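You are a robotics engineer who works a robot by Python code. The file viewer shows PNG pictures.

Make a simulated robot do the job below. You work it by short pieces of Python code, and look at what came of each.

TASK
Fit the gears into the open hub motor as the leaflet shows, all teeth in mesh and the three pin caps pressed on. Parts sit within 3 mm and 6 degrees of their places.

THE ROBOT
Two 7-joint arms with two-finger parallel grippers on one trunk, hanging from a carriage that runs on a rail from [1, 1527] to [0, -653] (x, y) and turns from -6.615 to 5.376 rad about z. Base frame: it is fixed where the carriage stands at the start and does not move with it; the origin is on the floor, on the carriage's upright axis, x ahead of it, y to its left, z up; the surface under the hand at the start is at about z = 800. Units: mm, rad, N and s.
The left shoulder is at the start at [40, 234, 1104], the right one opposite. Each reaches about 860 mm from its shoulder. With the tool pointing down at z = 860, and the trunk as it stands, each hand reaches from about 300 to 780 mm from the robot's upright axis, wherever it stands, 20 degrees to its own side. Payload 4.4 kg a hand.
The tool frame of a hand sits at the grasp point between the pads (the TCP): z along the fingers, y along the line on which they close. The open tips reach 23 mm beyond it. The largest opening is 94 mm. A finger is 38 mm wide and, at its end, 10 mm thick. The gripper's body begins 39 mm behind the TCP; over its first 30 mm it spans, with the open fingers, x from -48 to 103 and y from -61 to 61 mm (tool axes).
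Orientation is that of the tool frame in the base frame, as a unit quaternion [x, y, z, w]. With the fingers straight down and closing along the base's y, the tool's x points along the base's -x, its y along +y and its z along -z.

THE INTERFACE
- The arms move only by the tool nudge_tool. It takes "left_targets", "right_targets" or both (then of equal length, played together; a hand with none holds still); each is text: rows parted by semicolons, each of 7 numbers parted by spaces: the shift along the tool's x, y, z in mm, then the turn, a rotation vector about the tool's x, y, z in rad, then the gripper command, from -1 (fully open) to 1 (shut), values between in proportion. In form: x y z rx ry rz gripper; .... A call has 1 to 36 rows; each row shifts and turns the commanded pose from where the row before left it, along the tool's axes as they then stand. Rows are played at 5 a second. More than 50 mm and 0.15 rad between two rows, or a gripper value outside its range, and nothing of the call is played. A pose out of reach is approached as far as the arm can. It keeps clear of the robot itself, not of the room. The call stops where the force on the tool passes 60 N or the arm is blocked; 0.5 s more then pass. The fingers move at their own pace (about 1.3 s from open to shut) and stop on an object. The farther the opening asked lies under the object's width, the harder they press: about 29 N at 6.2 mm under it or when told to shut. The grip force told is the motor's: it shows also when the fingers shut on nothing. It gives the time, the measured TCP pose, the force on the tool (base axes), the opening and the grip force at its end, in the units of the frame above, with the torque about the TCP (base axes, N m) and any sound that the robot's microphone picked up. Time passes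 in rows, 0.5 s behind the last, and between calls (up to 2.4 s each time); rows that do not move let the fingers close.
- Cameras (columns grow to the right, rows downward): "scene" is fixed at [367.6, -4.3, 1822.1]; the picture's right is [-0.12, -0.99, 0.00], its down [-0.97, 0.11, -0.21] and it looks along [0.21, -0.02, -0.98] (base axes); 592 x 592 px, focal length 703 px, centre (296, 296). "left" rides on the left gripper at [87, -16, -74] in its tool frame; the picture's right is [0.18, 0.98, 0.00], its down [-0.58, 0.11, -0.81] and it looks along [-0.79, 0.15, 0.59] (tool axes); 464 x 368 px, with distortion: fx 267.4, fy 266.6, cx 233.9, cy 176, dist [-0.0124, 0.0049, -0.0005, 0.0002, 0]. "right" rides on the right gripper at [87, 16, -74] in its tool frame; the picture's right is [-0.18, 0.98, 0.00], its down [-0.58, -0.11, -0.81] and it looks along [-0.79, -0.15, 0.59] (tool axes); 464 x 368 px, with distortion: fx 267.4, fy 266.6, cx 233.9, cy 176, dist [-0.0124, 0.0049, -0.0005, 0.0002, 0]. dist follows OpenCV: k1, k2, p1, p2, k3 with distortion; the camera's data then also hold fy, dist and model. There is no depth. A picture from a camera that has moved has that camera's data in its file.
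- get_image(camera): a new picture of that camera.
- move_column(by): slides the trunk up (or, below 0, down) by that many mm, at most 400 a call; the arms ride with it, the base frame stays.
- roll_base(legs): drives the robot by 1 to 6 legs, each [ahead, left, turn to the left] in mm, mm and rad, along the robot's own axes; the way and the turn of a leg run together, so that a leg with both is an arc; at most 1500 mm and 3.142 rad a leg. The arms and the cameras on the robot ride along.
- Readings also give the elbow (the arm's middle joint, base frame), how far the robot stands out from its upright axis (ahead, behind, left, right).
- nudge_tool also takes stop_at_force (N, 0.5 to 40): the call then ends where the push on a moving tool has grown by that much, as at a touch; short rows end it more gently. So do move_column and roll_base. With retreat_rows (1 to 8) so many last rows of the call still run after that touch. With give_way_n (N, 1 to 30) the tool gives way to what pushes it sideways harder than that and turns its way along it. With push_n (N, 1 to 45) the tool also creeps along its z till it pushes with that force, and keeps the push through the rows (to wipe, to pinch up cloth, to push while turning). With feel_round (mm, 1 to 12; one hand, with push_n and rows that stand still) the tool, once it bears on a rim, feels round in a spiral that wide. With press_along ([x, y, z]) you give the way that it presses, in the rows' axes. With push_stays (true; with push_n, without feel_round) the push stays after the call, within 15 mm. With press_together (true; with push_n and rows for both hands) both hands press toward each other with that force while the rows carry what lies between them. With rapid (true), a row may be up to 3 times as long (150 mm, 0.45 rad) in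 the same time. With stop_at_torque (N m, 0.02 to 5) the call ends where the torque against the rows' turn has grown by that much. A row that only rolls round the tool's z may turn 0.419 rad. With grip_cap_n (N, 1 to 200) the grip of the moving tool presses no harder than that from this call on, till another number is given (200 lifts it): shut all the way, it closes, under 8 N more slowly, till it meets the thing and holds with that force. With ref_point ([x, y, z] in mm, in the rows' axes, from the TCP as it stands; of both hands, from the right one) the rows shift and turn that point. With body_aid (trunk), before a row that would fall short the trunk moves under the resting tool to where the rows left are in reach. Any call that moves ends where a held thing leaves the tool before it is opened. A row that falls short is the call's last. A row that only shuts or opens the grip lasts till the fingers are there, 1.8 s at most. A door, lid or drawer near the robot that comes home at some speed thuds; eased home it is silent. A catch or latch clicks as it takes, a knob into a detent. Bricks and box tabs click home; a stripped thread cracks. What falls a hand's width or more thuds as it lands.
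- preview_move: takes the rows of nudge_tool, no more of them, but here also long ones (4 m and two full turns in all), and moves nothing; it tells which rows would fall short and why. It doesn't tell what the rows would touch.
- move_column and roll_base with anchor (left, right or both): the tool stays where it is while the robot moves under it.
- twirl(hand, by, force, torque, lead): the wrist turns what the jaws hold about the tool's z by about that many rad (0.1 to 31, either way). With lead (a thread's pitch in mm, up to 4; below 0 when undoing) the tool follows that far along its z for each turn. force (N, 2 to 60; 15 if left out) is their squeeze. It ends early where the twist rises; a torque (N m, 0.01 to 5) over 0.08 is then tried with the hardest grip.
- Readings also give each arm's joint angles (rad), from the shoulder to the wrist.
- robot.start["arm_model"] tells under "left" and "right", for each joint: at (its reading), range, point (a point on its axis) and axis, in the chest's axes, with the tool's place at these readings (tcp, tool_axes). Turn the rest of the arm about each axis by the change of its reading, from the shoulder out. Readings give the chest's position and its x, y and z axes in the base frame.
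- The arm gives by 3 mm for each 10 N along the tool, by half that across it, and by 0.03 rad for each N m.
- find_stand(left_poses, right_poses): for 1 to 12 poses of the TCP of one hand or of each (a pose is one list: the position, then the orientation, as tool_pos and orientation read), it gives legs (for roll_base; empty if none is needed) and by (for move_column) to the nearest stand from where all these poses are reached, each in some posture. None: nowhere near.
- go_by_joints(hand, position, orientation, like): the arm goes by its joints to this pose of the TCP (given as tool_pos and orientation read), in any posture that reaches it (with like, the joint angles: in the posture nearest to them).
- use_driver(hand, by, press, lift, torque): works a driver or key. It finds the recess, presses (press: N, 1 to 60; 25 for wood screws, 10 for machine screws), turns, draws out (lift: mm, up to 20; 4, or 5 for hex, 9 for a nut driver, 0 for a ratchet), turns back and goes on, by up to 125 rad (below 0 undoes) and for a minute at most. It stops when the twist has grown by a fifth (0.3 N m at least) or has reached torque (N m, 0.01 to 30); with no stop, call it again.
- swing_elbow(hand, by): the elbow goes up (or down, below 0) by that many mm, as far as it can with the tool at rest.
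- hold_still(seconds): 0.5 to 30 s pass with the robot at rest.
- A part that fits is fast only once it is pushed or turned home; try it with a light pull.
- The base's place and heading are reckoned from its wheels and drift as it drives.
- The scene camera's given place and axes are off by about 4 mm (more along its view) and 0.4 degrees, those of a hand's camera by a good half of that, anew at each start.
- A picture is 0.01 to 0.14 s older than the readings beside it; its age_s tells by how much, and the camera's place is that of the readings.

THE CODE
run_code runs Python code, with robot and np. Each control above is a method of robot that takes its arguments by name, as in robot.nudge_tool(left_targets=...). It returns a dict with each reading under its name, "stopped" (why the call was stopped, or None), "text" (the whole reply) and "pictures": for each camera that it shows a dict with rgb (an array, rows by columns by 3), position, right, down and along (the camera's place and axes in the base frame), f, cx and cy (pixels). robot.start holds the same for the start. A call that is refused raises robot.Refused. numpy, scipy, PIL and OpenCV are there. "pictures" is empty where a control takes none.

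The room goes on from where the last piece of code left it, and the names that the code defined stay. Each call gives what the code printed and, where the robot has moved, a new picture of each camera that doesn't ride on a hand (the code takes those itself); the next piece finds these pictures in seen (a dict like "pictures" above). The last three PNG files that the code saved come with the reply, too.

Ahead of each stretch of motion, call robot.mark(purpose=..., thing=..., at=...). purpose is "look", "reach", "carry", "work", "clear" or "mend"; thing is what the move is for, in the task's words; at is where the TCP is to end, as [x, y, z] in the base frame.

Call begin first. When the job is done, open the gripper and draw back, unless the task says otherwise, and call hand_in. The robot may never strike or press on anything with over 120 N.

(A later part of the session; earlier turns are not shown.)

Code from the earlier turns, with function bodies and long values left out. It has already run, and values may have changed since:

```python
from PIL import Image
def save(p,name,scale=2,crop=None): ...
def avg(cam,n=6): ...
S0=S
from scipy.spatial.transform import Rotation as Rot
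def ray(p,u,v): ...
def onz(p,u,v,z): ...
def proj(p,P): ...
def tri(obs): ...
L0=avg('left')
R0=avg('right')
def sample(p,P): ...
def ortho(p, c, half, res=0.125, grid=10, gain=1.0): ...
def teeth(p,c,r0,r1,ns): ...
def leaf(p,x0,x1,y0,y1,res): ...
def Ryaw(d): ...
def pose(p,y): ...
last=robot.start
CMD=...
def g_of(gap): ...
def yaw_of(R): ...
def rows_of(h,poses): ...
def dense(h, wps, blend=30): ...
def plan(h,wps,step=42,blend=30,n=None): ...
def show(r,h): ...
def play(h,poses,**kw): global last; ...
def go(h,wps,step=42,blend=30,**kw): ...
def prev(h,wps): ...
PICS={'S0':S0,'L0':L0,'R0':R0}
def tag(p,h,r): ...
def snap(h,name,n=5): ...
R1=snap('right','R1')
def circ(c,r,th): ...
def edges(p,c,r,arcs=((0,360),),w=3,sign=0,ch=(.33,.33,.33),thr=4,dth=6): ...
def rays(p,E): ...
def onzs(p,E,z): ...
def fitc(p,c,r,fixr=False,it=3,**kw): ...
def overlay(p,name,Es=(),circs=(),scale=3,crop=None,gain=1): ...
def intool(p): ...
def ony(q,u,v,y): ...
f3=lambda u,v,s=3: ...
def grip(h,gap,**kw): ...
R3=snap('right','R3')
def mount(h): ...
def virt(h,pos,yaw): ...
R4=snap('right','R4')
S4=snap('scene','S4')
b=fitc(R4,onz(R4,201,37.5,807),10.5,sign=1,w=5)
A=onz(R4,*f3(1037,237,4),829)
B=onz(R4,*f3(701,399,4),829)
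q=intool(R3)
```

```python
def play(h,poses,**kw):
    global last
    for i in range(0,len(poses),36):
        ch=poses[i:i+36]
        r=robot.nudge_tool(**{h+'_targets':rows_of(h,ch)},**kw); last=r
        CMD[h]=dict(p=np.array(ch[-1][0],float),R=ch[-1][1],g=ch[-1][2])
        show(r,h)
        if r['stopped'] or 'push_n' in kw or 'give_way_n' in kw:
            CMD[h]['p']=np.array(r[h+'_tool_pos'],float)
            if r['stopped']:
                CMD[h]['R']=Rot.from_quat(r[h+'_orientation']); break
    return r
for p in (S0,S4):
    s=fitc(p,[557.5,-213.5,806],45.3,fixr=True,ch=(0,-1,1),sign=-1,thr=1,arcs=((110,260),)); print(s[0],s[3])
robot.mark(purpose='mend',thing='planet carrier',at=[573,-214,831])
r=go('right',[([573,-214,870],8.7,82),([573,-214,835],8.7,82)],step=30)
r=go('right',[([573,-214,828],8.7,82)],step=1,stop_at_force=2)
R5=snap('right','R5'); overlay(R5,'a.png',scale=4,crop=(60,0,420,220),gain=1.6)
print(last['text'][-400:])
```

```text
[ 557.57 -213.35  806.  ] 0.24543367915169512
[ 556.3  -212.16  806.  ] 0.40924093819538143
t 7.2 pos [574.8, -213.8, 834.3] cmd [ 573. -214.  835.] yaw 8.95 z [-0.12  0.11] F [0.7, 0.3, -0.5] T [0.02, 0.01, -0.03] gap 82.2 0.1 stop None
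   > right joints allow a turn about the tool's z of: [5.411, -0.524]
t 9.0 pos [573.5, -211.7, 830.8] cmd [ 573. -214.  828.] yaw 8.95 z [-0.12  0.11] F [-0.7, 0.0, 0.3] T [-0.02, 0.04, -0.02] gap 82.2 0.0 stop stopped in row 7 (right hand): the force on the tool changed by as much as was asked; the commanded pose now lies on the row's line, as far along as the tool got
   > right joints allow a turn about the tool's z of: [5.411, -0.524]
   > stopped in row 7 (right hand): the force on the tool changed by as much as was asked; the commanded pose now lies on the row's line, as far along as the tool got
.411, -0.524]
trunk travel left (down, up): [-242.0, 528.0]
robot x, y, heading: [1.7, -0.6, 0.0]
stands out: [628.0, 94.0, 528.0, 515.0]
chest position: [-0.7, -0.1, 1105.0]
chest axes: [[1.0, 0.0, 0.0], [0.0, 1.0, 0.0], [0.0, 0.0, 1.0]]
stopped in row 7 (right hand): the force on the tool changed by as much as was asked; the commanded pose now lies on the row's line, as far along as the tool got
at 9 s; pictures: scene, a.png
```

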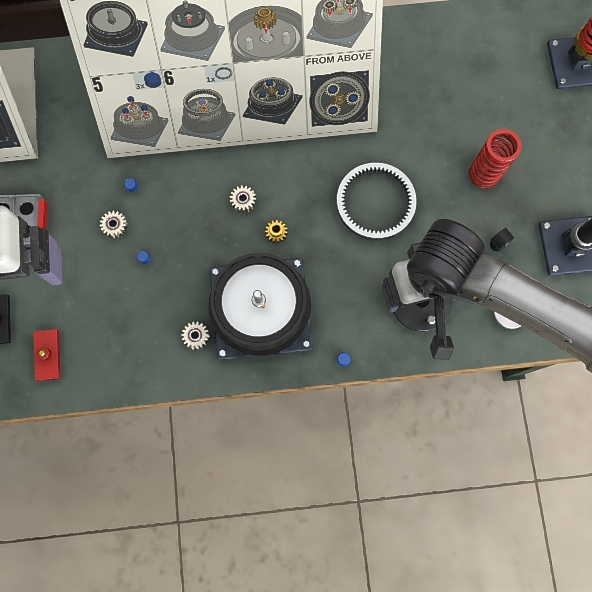

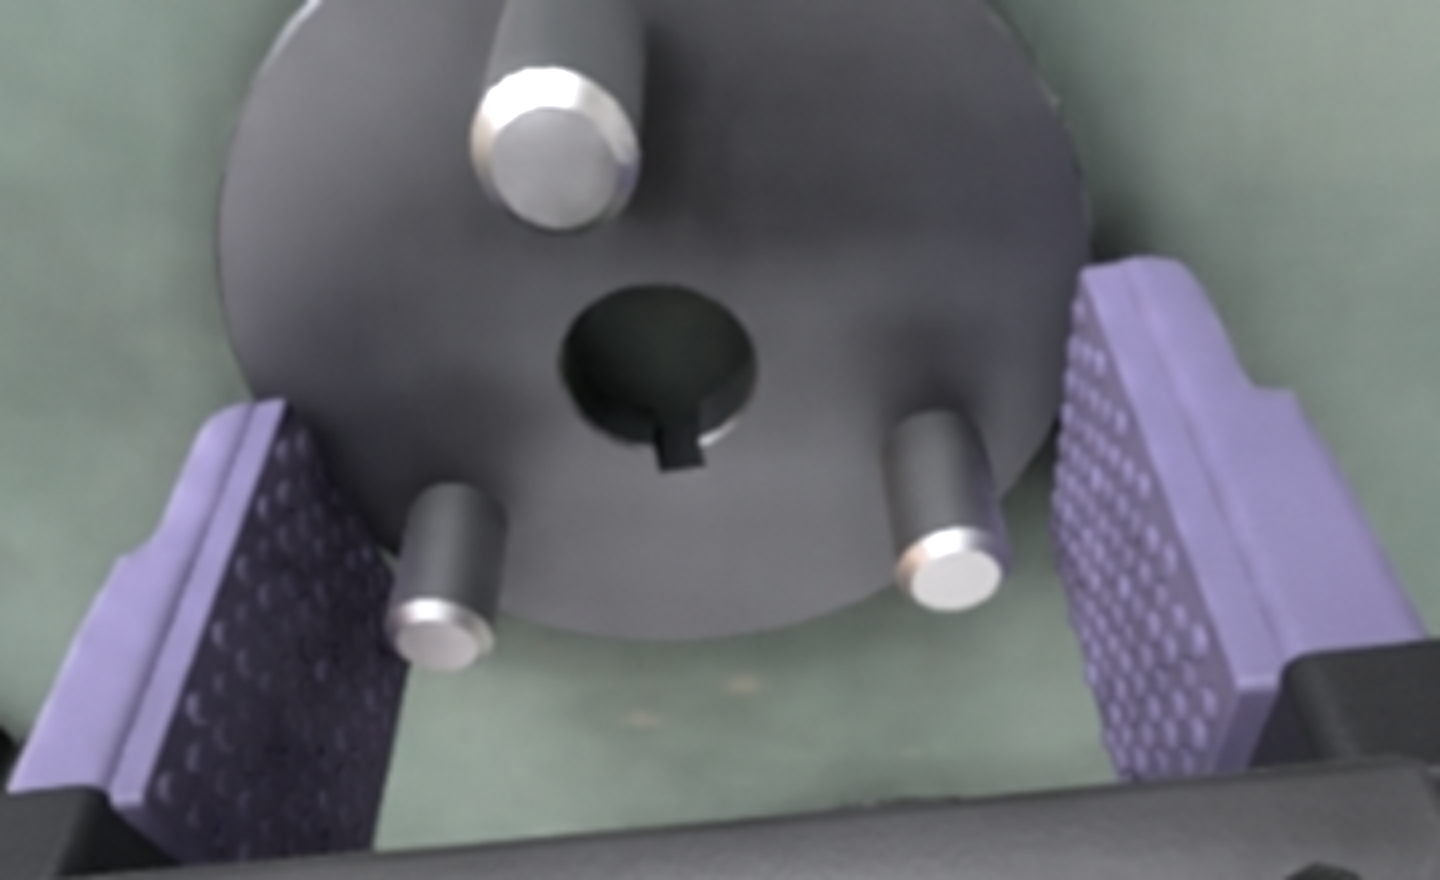

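```python
def play(h,poses,**kw):
    global last
    for i in range(0,len(poses),36):
        ch=poses[i:i+36]; p0=CMD[h]['p'].copy(); Q0=CMD[h]['R']
        r=robot.nudge_tool(**{h+'_targets':rows_of(h,ch)},**kw); last=r
        CMD[h]=dict(p=np.array(ch[-1][0],float),R=ch[-1][1],g=ch[-1][2]); m=np.array(r[h+'_tool_pos'],float)
        if r['stopped'] and "row's line" in r['stopped']:
            d=CMD[h]['p']-p0; d/=np.linalg.norm(d)+1e-9; CMD[h]['p']=p0+d*((m-p0)@d)
            if (Q0.inv()*CMD[h]['R']).magnitude()>1e-3: CMD[h]['R']=Rot.from_quat(r[h+'_orientation'])
        elif r['stopped']:
            CMD[h]['p']=m; CMD[h]['R']=Rot.from_quat(r[h+'_orientation'])
        elif 'push_n' in kw or 'give_way_n' in kw: CMD[h]['p']=m
        show(r,h)
        if r['stopped']: break
    return r
CMD['right']['p']=np.array([573,-214,830.8]);CMD['right']['R']=Ryaw(8.7)
def camtcp(p):
    m=mount(p['h']); M=np.stack([m['right'],m['down'],m['along']],1); W=np.stack([p['right'],p['down'],p['along']],1)
    R=Rot.from_matrix(W@np.linalg.inv(M)); return p['position']-R.apply(m['position']),R
def toolcam(p):
    q=dict(p); q.update(mount(p['h'])); return q
print(camtcp(R5)[0])
for p in (R3,R5):
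    b=fitc(toolcam(p),onz(toolcam(p),227,92,25),10.5,sign=1,w=6); print(b[0],b[1])
r=grip('right',0)
R6=snap('right','R6')
r=go('right',[([573,-214,839],8.7,None)],step=2)
r=robot.hold_still(seconds=.6); last=r; show(r,'right')
R7=snap('right','R7'); overlay(R6,'a.png',scale=4,crop=(60,0,420,220),gain=1.6); overlay(R7,'b.png',scale=4,crop=(60,0,420,220),gain=1.6)
for p in (R6,R7):
    b=fitc(toolcam(p),onz(toolcam(p),227,92,25),10.5,sign=1,w=6); print(b[0],b[1],camtcp(p)[0])
```

```text
[ 574.05 -213.23  830.62]
[14.35  0.3  25.  ] 10.215373133729337
[15.66 -1.93 25.  ] 10.64241737388902
t 10.3 pos [572.8, -214.2, 830.4] cmd [ 573.  -214.   830.8] yaw 8.95 z [-0.12  0.11] F [0.8, 0.8, 0.3] T [-0.11, 0.08, 0.0] gap 68.6 29.1 stop None
   > left_mean force: [0.13, -0.15, -0.05]
   > right_mean force: [-0.02, 0.21, 0.58]
   > right joints allow a turn about the tool's z of: [5.411, -0.524]
t 12.1 pos [573.6, -213.5, 838.9] cmd [ 573. -214.  839.] yaw 8.95 z [-0.12  0.11] F [1.4, 0.2, -3.6] T [0.01, -0.08, -0.04] gap 68.6 28.9 stop None
   > right joints allow a turn about the tool's z of: [5.411, -0.524]
t 12.7 pos [573.5, -213.4, 838.9] cmd [ 573. -214.  839.] yaw 8.95 z [-0.01  0.11] F [0.5, 0.0, -3.8] T [0.02, -0.04, 0.01] gap 68.6 28.9 stop None
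   > left_mean force: [0.2, -0.25, -0.18]
   > right_mean force: [0.44, 0.14, -4.19]
[14.81 -0.5  25.  ] 10.766368544256766 [ 571.68 -213.5   831.49]
[14.65 -0.54 25.  ] 10.781463233732891 [ 573.64 -212.98  838.2 ]
at 13 s; pictures: scene, a.png, b.png
```

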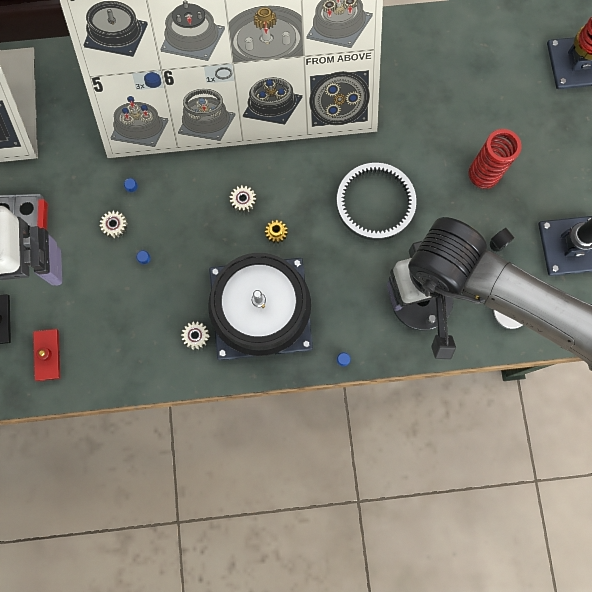

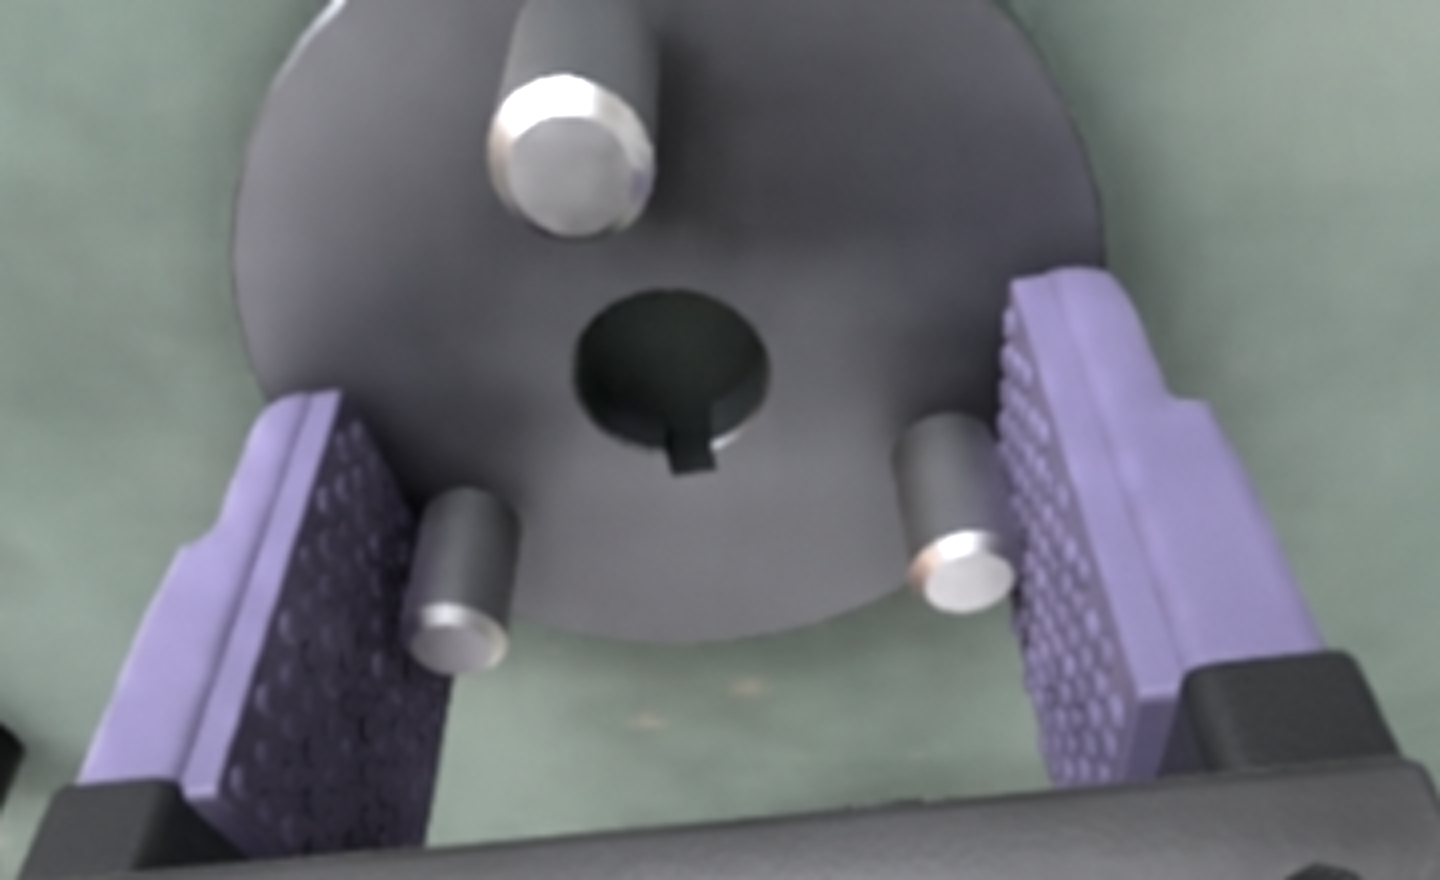

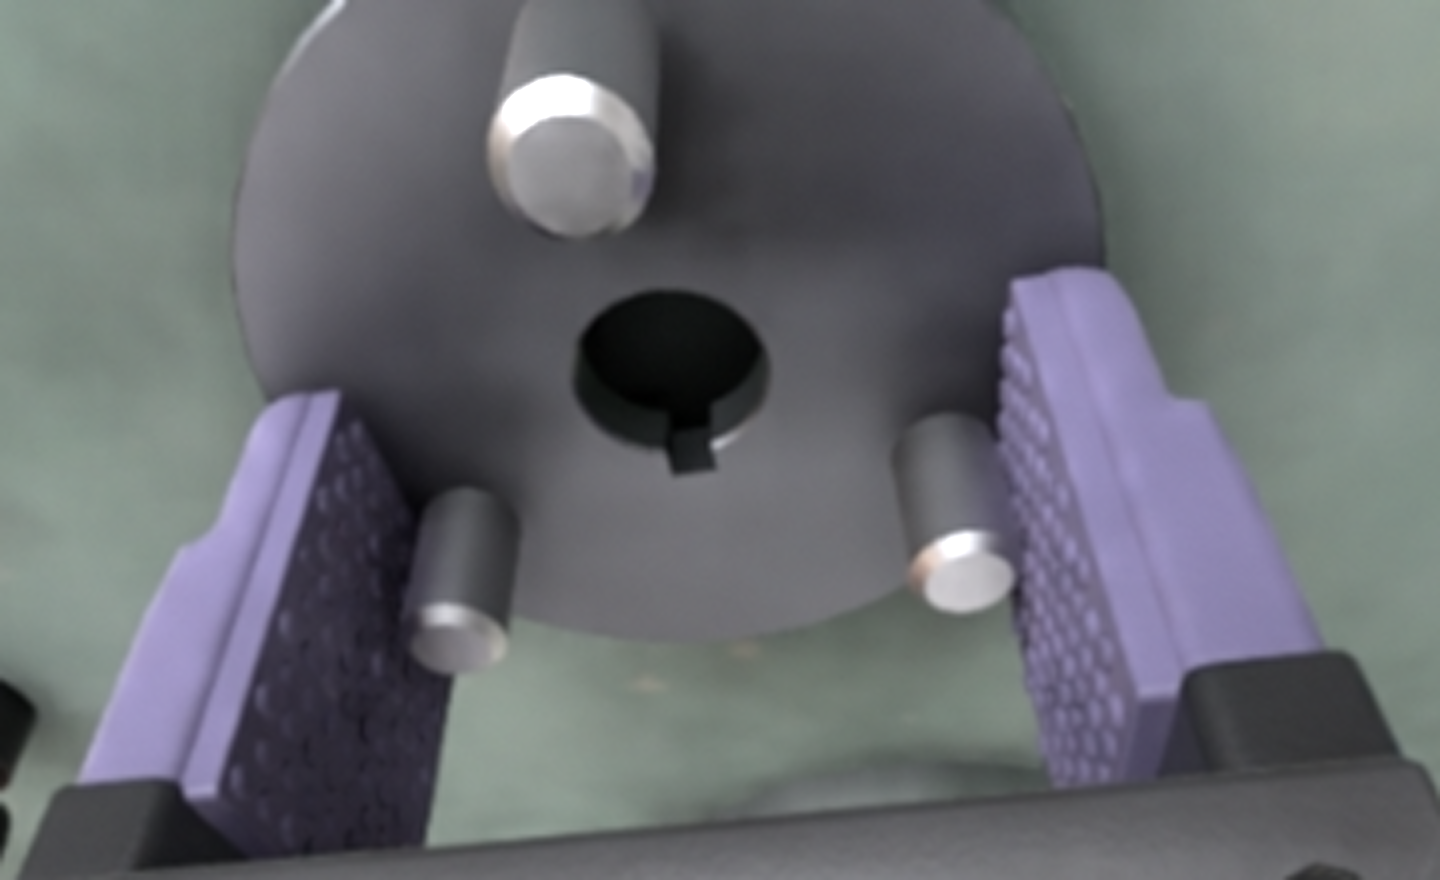

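```python
robot.mark(purpose='carry',thing='planet carrier',at=[561,14,892])
r=go('right',[([574,-210,860],-10,None),([583,-150,925],-85,None),([590,-55,947],-150.2,None)],step=27,blend=60)
R8=snap('right','R8'); S8=snap('scene','S8'); overlay(R8,'a.png',scale=4,crop=(0,0,400,240),gain=1.3)
```

```text
t 20.2 pos [591.2, -53.3, 947.1] cmd [590. -55. 947.] yaw -150.09 z [ 0.06 -0.22] F [0.7, -0.5, -5.3] T [-0.02, 0.06, 0.05] gap 68.6 28.4 stop None
   > right joints allow a turn about the tool's z of: [2.443, -3.491]
at 20 s; pictures: scene, a.png
```

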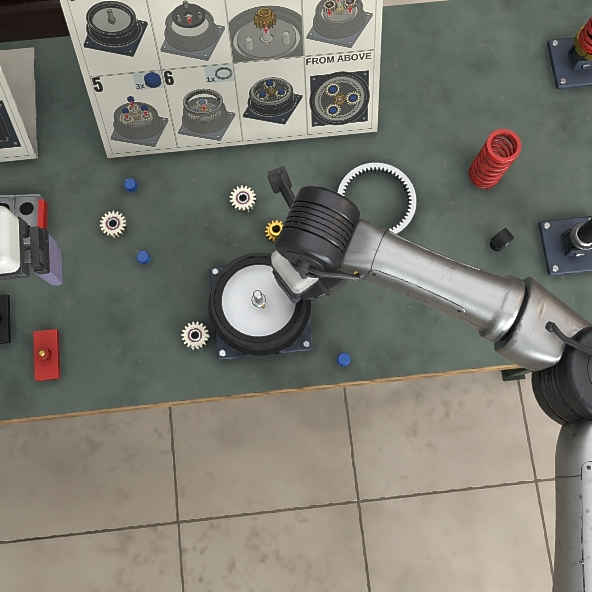

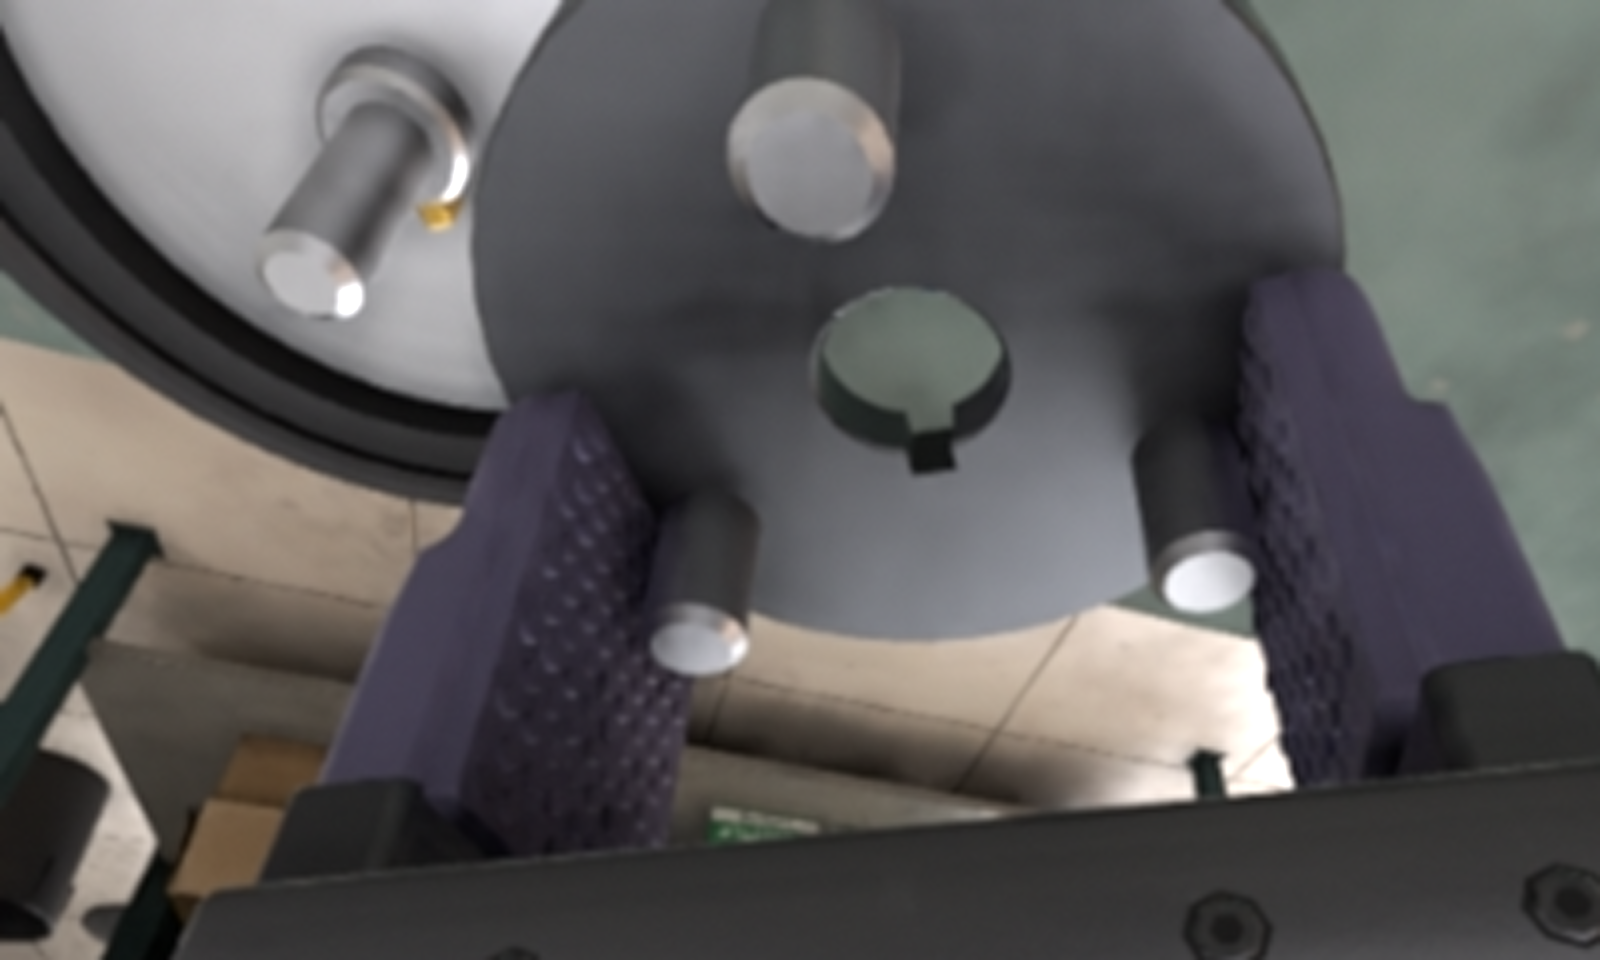

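```python
SC=dict(S0); SC['position']=S0['position']+[0,-3,0]
print(camtcp(R8)[0])
print('top',tri([(SC,256.7,293.7),(R8,*f3(306,282,4))]))
print('key',tri([(SC,262.8,305.7),(R8,*f3(438,216,4))]))
for z in (852,856,860,864):
    a=fitc(SC,onz(SC,258.5,300,z),51.5,sign=-1); b=fitc(R8,a[0],a[1],sign=-1,w=8,arcs=((100,215),),dth=3,it=5)
    print(z,a[0],a[1],b[0],b[1],b[3])
for z in (892,896,900,904): print(z,onz(R8,*f3(306,282,4),z))
for z in (858,862,866,870): print(z,onz(R8,*f3(385,135,4),z),onz(R8,*f3(438,216,4),z))
overlay(R8,'a.png',[b[2]],scale=9,crop=(0,0,140,130),gain=1.3)
Image.fromarray(ortho(R8,[574,21,865],25,.05,5)).save('b.png')
```

```text
[589.6  -54.48 946.41]
top (array([574.55,  22.88, 899.08]), [array([-0.89, -0.24]), array([2.64, 1.26])])
key (array([564.49,  17.17, 862.91]), [array([-0.7 , -0.13]), array([1.64, 0.83])])
852 [575.6   21.92 852.  ] 51.9802742155834 [571.73  25.38 852.  ] 54.54666661447379 0.05212068627033517
856 [574.74  21.79 856.  ] 51.76962449718914 [574.09  24.22 856.  ] 53.220816501516566 0.05121834451725249
860 [573.88  21.68 860.  ] 51.55468695073989 [576.46  23.03 860.  ] 51.898530442064384 0.0510326064527149
864 [573.03  21.55 864.  ] 51.33215367940972 [578.86  21.83 864.  ] 50.615497291718164 0.04908232205761465
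892 [569.16  26.91 892.  ]
896 [572.38  25.29 896.  ]
900 [575.59  23.68 900.  ]
904 [578.81  22.06 904.  ]
858 [572.23  26.63 858.  ] [561.34  19.45 858.  ]
862 [574.7   25.36 862.  ] [564.07  18.35 862.  ]
866 [577.16  24.09 866.  ] [566.81  17.26 866.  ]
870 [579.63  22.81 870.  ] [569.55  16.16 870.  ]
at 20 s; pictures: a.png, b.png
```

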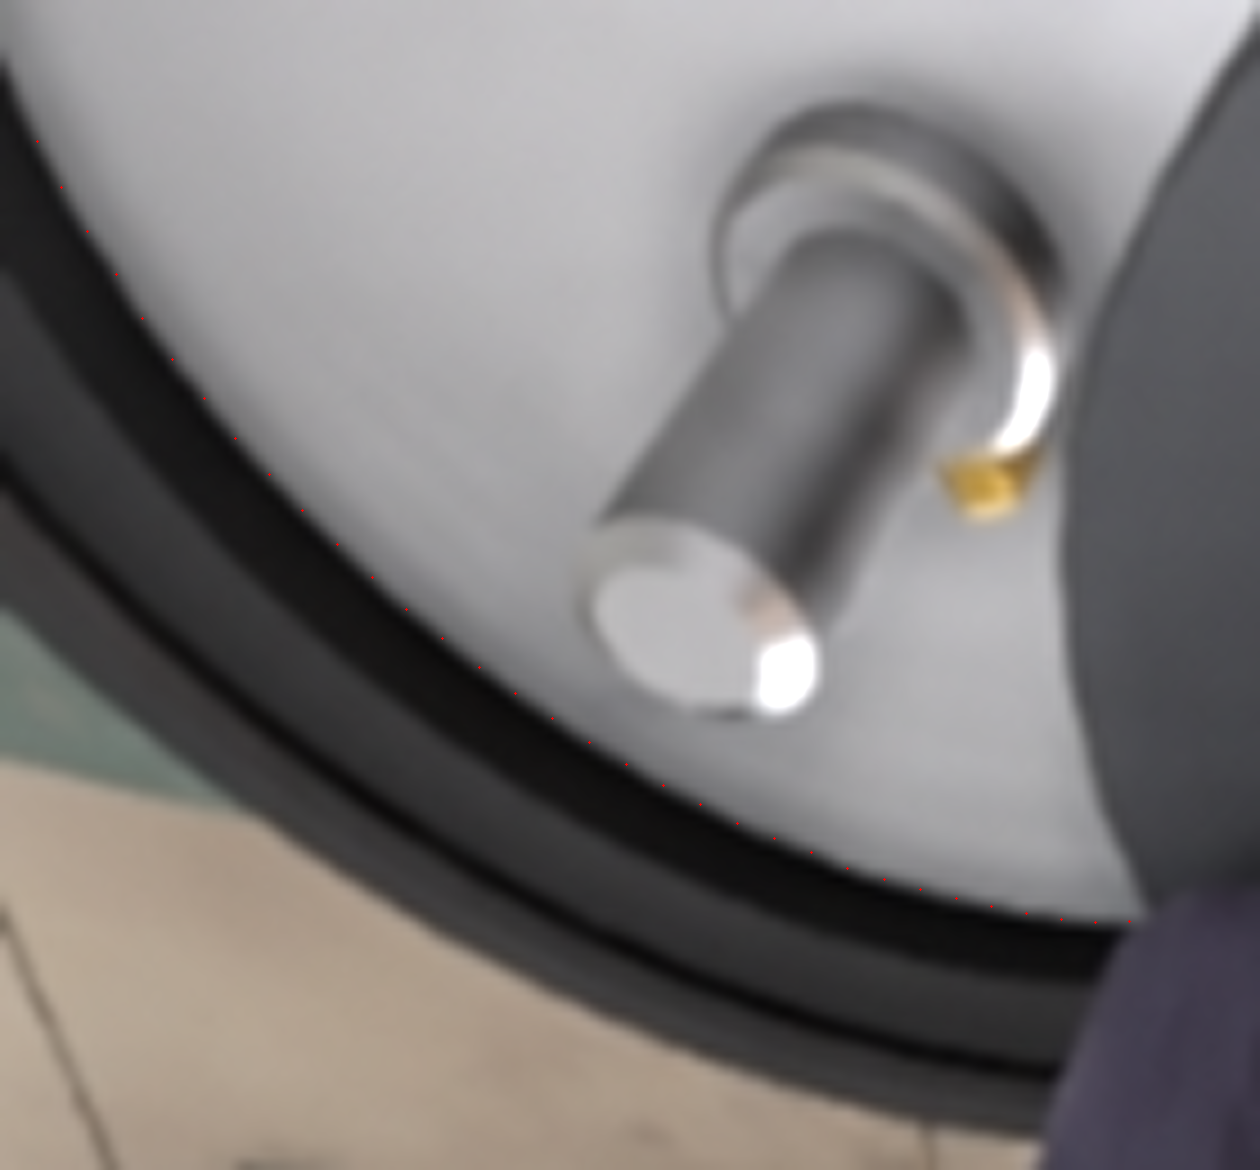

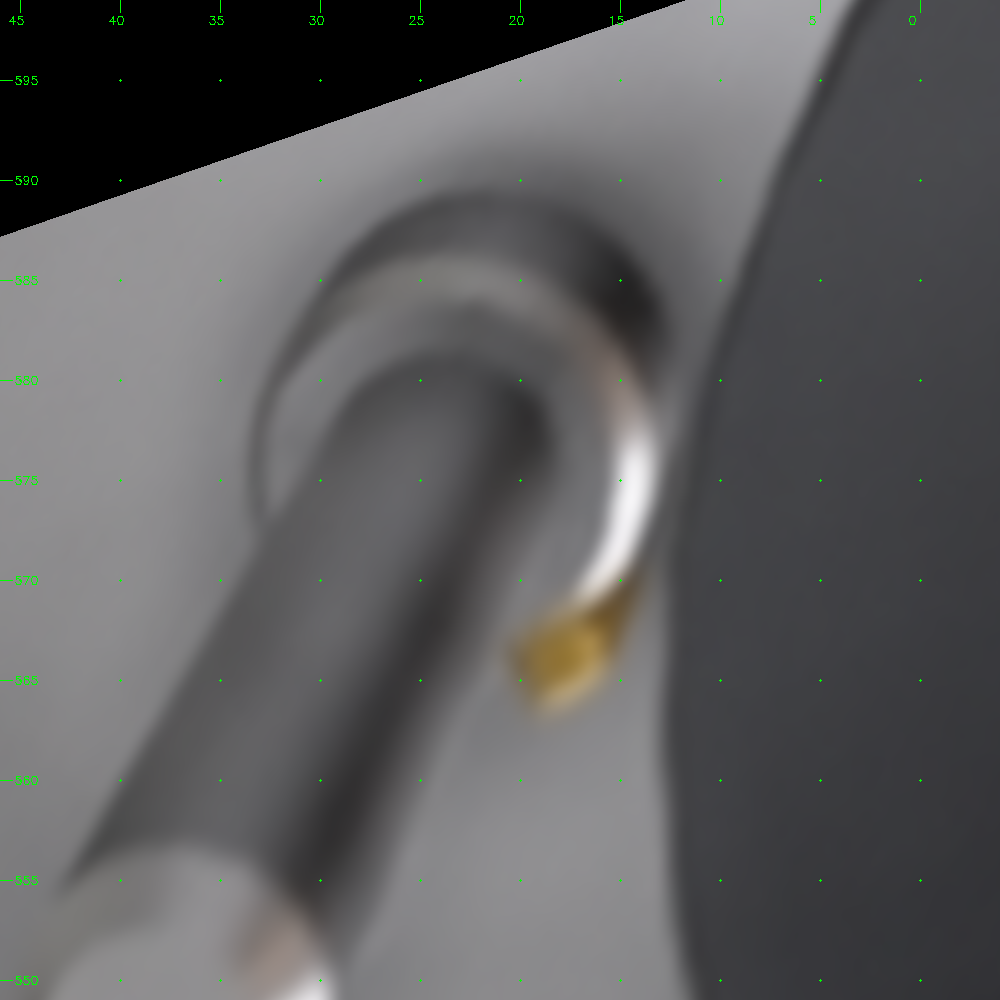

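```python
r=go('right',[([561.5,15.1,943],-150.2,None),([561.5,15.1,921],-150.2,None)],step=16,blend=10)
R9=snap('right','R9'); overlay(R9,'a.png',scale=12,crop=(180,50,280,140),gain=1.3)
print(camtcp(R9)[0])
```

```text
t 22.4 pos [561.9, 16.8, 919.7] cmd [561.5  15.1 921. ] yaw -149.98 z [ 0.06 -0.22] F [-0.9, 1.0, -4.6] T [-0.02, 0.05, 0.01] gap 68.6 29.2 stop None
   > right joints allow a turn about the tool's z of: [2.269, -3.665]
[561.57  15.89 918.94]
at 22 s; pictures: scene, a.png
```

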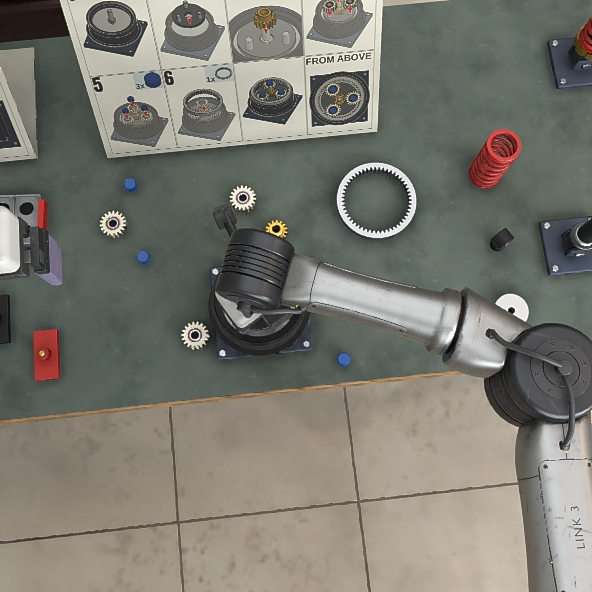

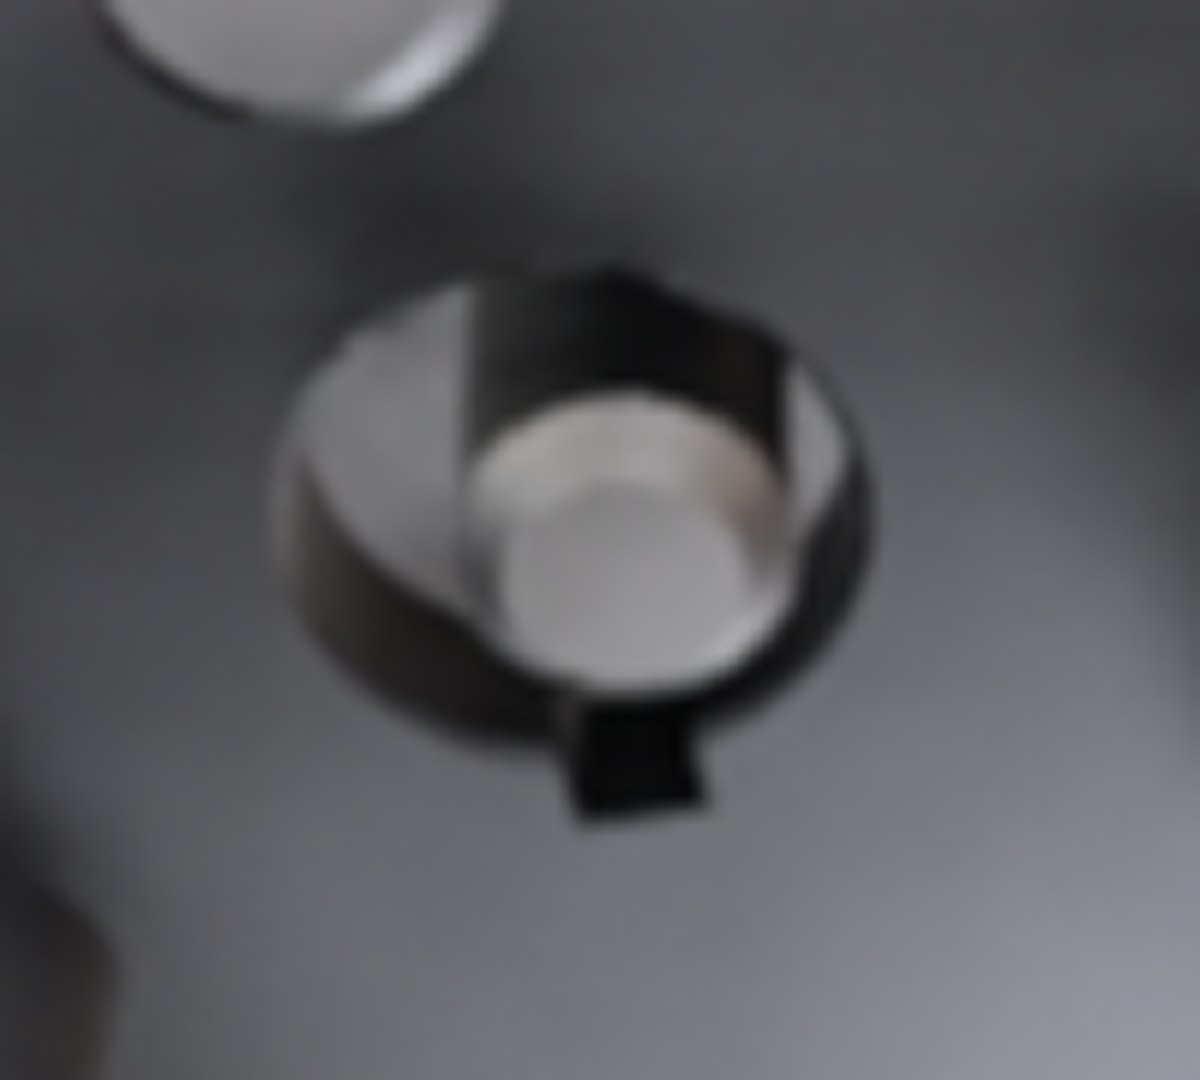

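```python
def px(u,v,s,crop): return (crop[0]+(u+.5)/s-.5,crop[1]+(v+.5)/s-.5)
q=toolcam(R9)
for z in (19,20,21,22): 
    a=fitc(q,onz(q,*px(632,535,12,(180,50)),z+2),6,arcs=((-70,70),),sign=-1,w=2)
    print(onz(q,*px(624,585,12,(180,50)),z),a[0],a[1])
for z in (22,23):
    b=fitc(toolcam(R7),onz(toolcam(R7),227,92,z),10.5,sign=1,w=6); print(b[0],b[1])
print(tri([(R9,*px(624,585,12,(180,50))),(R8,*px(685,640,9,(0,0)))]))
print(tri([(R9,*px(624,585,12,(180,50))),(R8,*px(685,640,9,(0,0))),(SC,256.7,293.7)]))
overlay(R9,'a.png',scale=3,gain=1.5)
```

```text
[16.28  1.93 19.  ] [16.92  2.11 21.  ] 5.677711164891658
[15.53  1.78 20.  ] [16.21  1.97 22.  ] 5.728583702861112
[14.78  1.63 21.  ] [15.46  1.81 23.  ] 5.806487487938908
[14.03  1.47 22.  ] [14.74  1.67 24.  ] 5.8589036723508885
[16.62  0.08 22.  ] 10.432853280769546
[15.89 -0.09 23.  ] 10.544258791884262
(array([577.92,  22.82, 902.56]), [array([-0.2 ,  1.29]), array([ 0.02, -1.08])])
(array([574.93,  22.61, 899.04]), [array([-1.97,  1.64]), array([3.64, 0.17]), array([-0.72, -0.53])])
at 22 s; pictures: a.png
```

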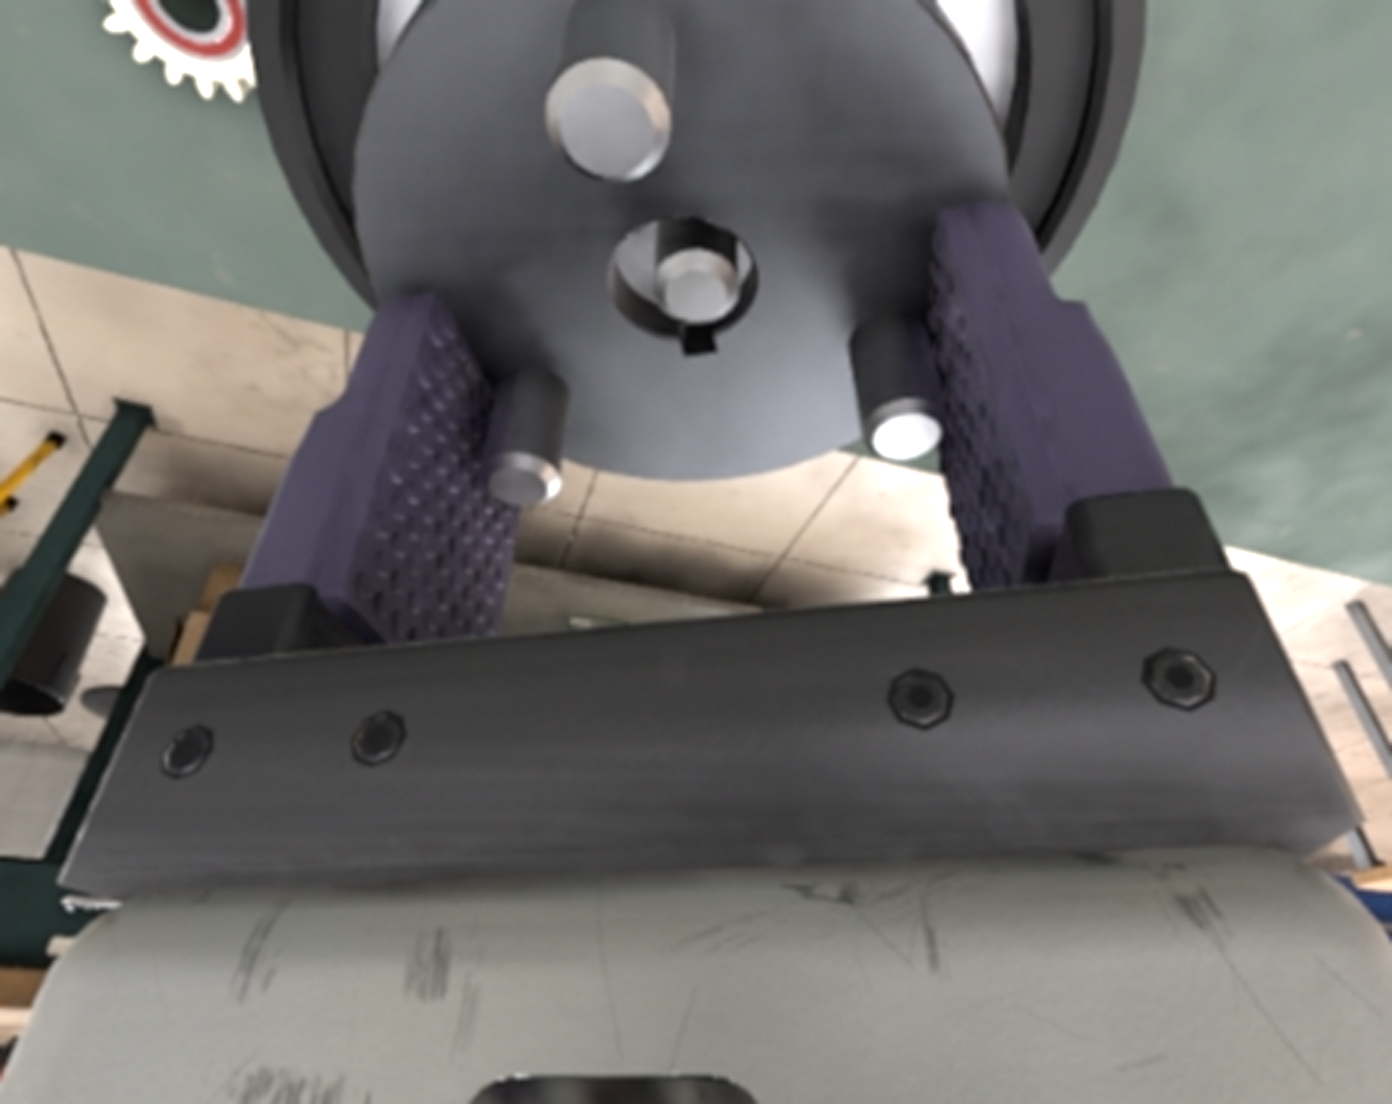

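```python
r=go('right',[([562.4,13.6,899],-150.2,None)],step=8)
R10=snap('right','R10'); overlay(R10,'a.png',scale=10,crop=(175,50,290,170),gain=1.6)
print(camtcp(R10)[0])
```

```text
t 23.7 pos [561.3, 14.7, 900.0] cmd [562.4  13.6 899. ] yaw -149.98 z [ 0.06 -0.22] F [0.2, 0.3, -3.9] T [-0.06, 0.06, -0.01] gap 68.6 29.4 stop None
   > right joints allow a turn about the tool's z of: [2.269, -3.665]
[562.91  14.15 898.29]
at 24 s; pictures: scene, a.png
```

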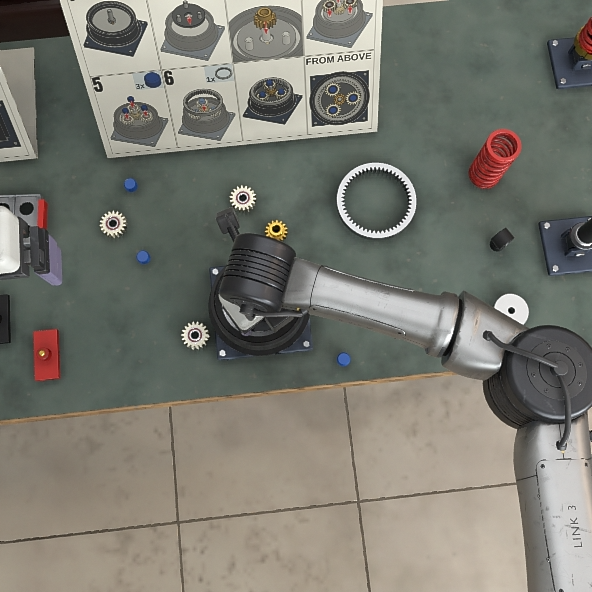

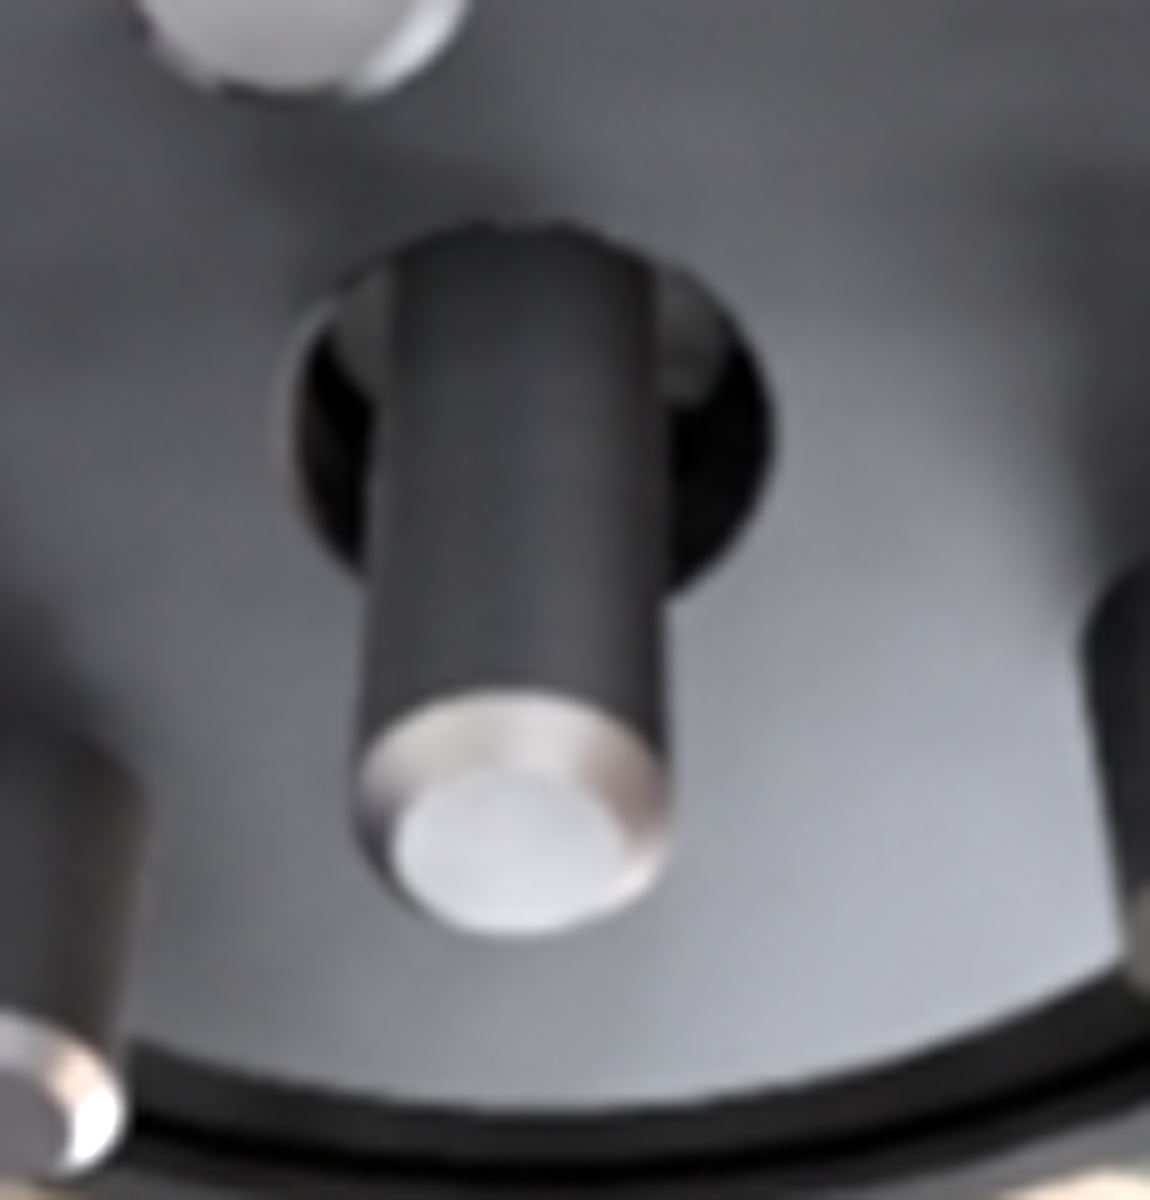

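```python
q=toolcam(R10)
for z in (-3,-2,-1,0): print(onz(q,*px(512,852,10,(175,50)),z))
r=go('right',[([562.4,13.6,884],-150.2,None)],step=1.2,stop_at_force=6)
R11=snap('right','R11'); overlay(R11,'a.png',scale=10,crop=(175,50,290,190),gain=1.6)
print(camtcp(R11)[0])
```

```text
[17.3   0.17 -3.  ]
[16.33 -0.06 -2.  ]
[15.36 -0.28 -1.  ]
[14.38 -0.51  0.  ]
t 26.4 pos [563.2, 14.7, 891.5] cmd [562.4  13.6 891.5] yaw -149.98 z [ 0.14 -0.08] F [4.3, 1.6, -2.4] T [0.01, 0.06, 0.0] gap 68.6 28.8 stop stopped in row 11 (right hand): the force on the tool changed by as much as was asked; the commanded pose now lies on the row's line, as far along as the tool got
   > right joints allow a turn about the tool's z of: [2.269, -3.665]
   > stopped in row 11 (right hand): the force on the tool changed by as much as was asked; the commanded pose now lies on the row's line, as far along as the tool got
[563.91  14.42 891.38]
at 26 s; pictures: scene, a.png
```

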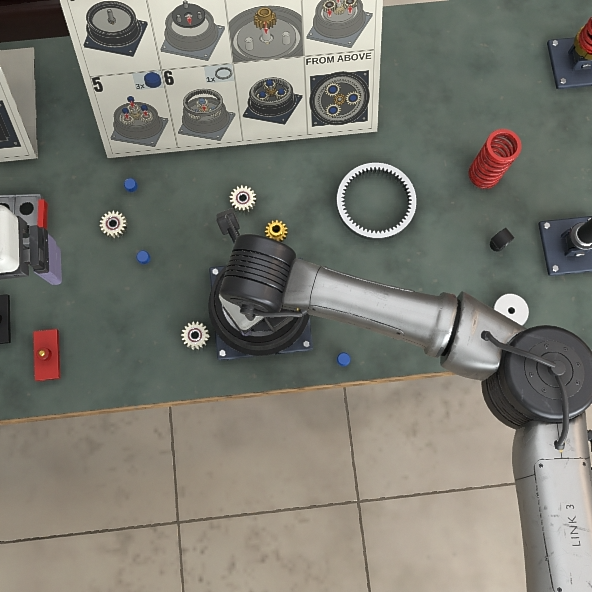

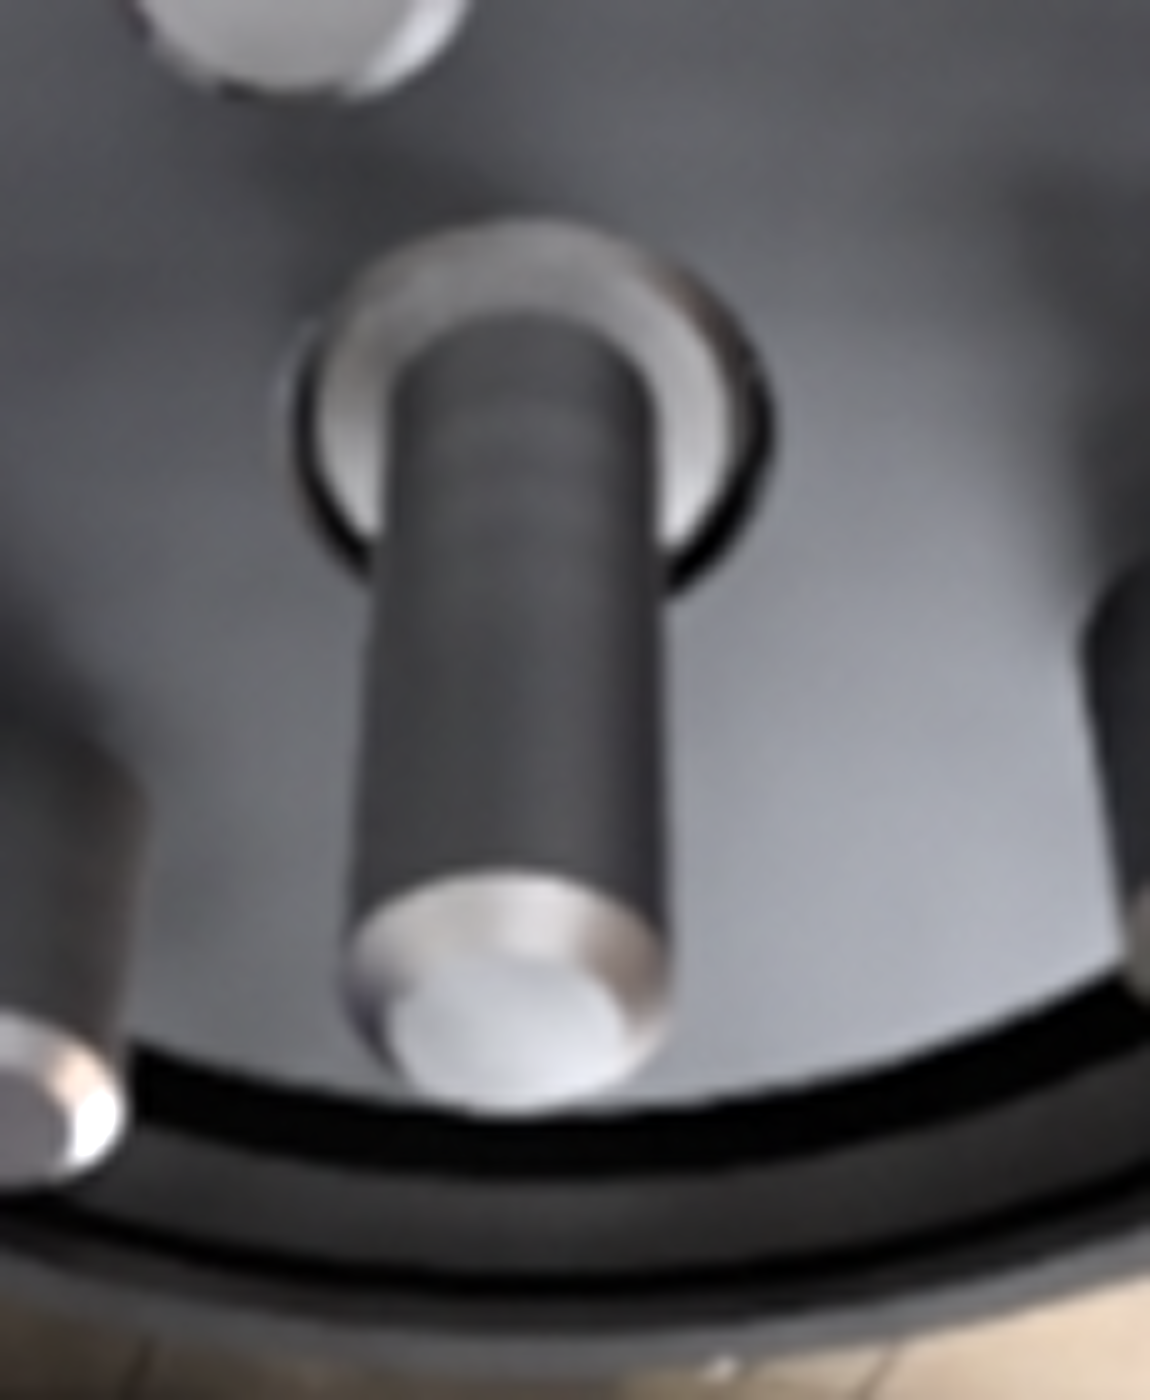

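```python
r=play('right',[(np.array([563.3,14.1,z]),Ryaw(-150.2),1) for z in (891,890.2,889.4,888.6,887.8,887,886.2,885.4,884.6)],stop_at_force=10)
R12=snap('right','R12'); overlay(R12,'a.png',scale=5,crop=(90,20,380,210),gain=1.6)
print(camtcp(R12)[0])
```

```text
t 27.9 pos [563.2, 14.9, 891.5] cmd [562.43  13.61 891.31] yaw -150.34 z [-0.11 -0.03] F [0.5, -0.2, -2.1] T [0.0, -0.07, 0.02] gap 68.6 29.4 stop stopped in row 5 (right hand): the force on the tool changed by as much as was asked; the commanded pose now lies on the row's line, as far along as the tool got
   > right joints allow a turn about the tool's z of: [2.269, -3.665]
   > stopped in row 5 (right hand): the force on the tool changed by as much as was asked; the commanded pose now lies on the row's line, as far along as the tool got
[563.59  14.81 891.61]
at 28 s; pictures: scene, a.png
```

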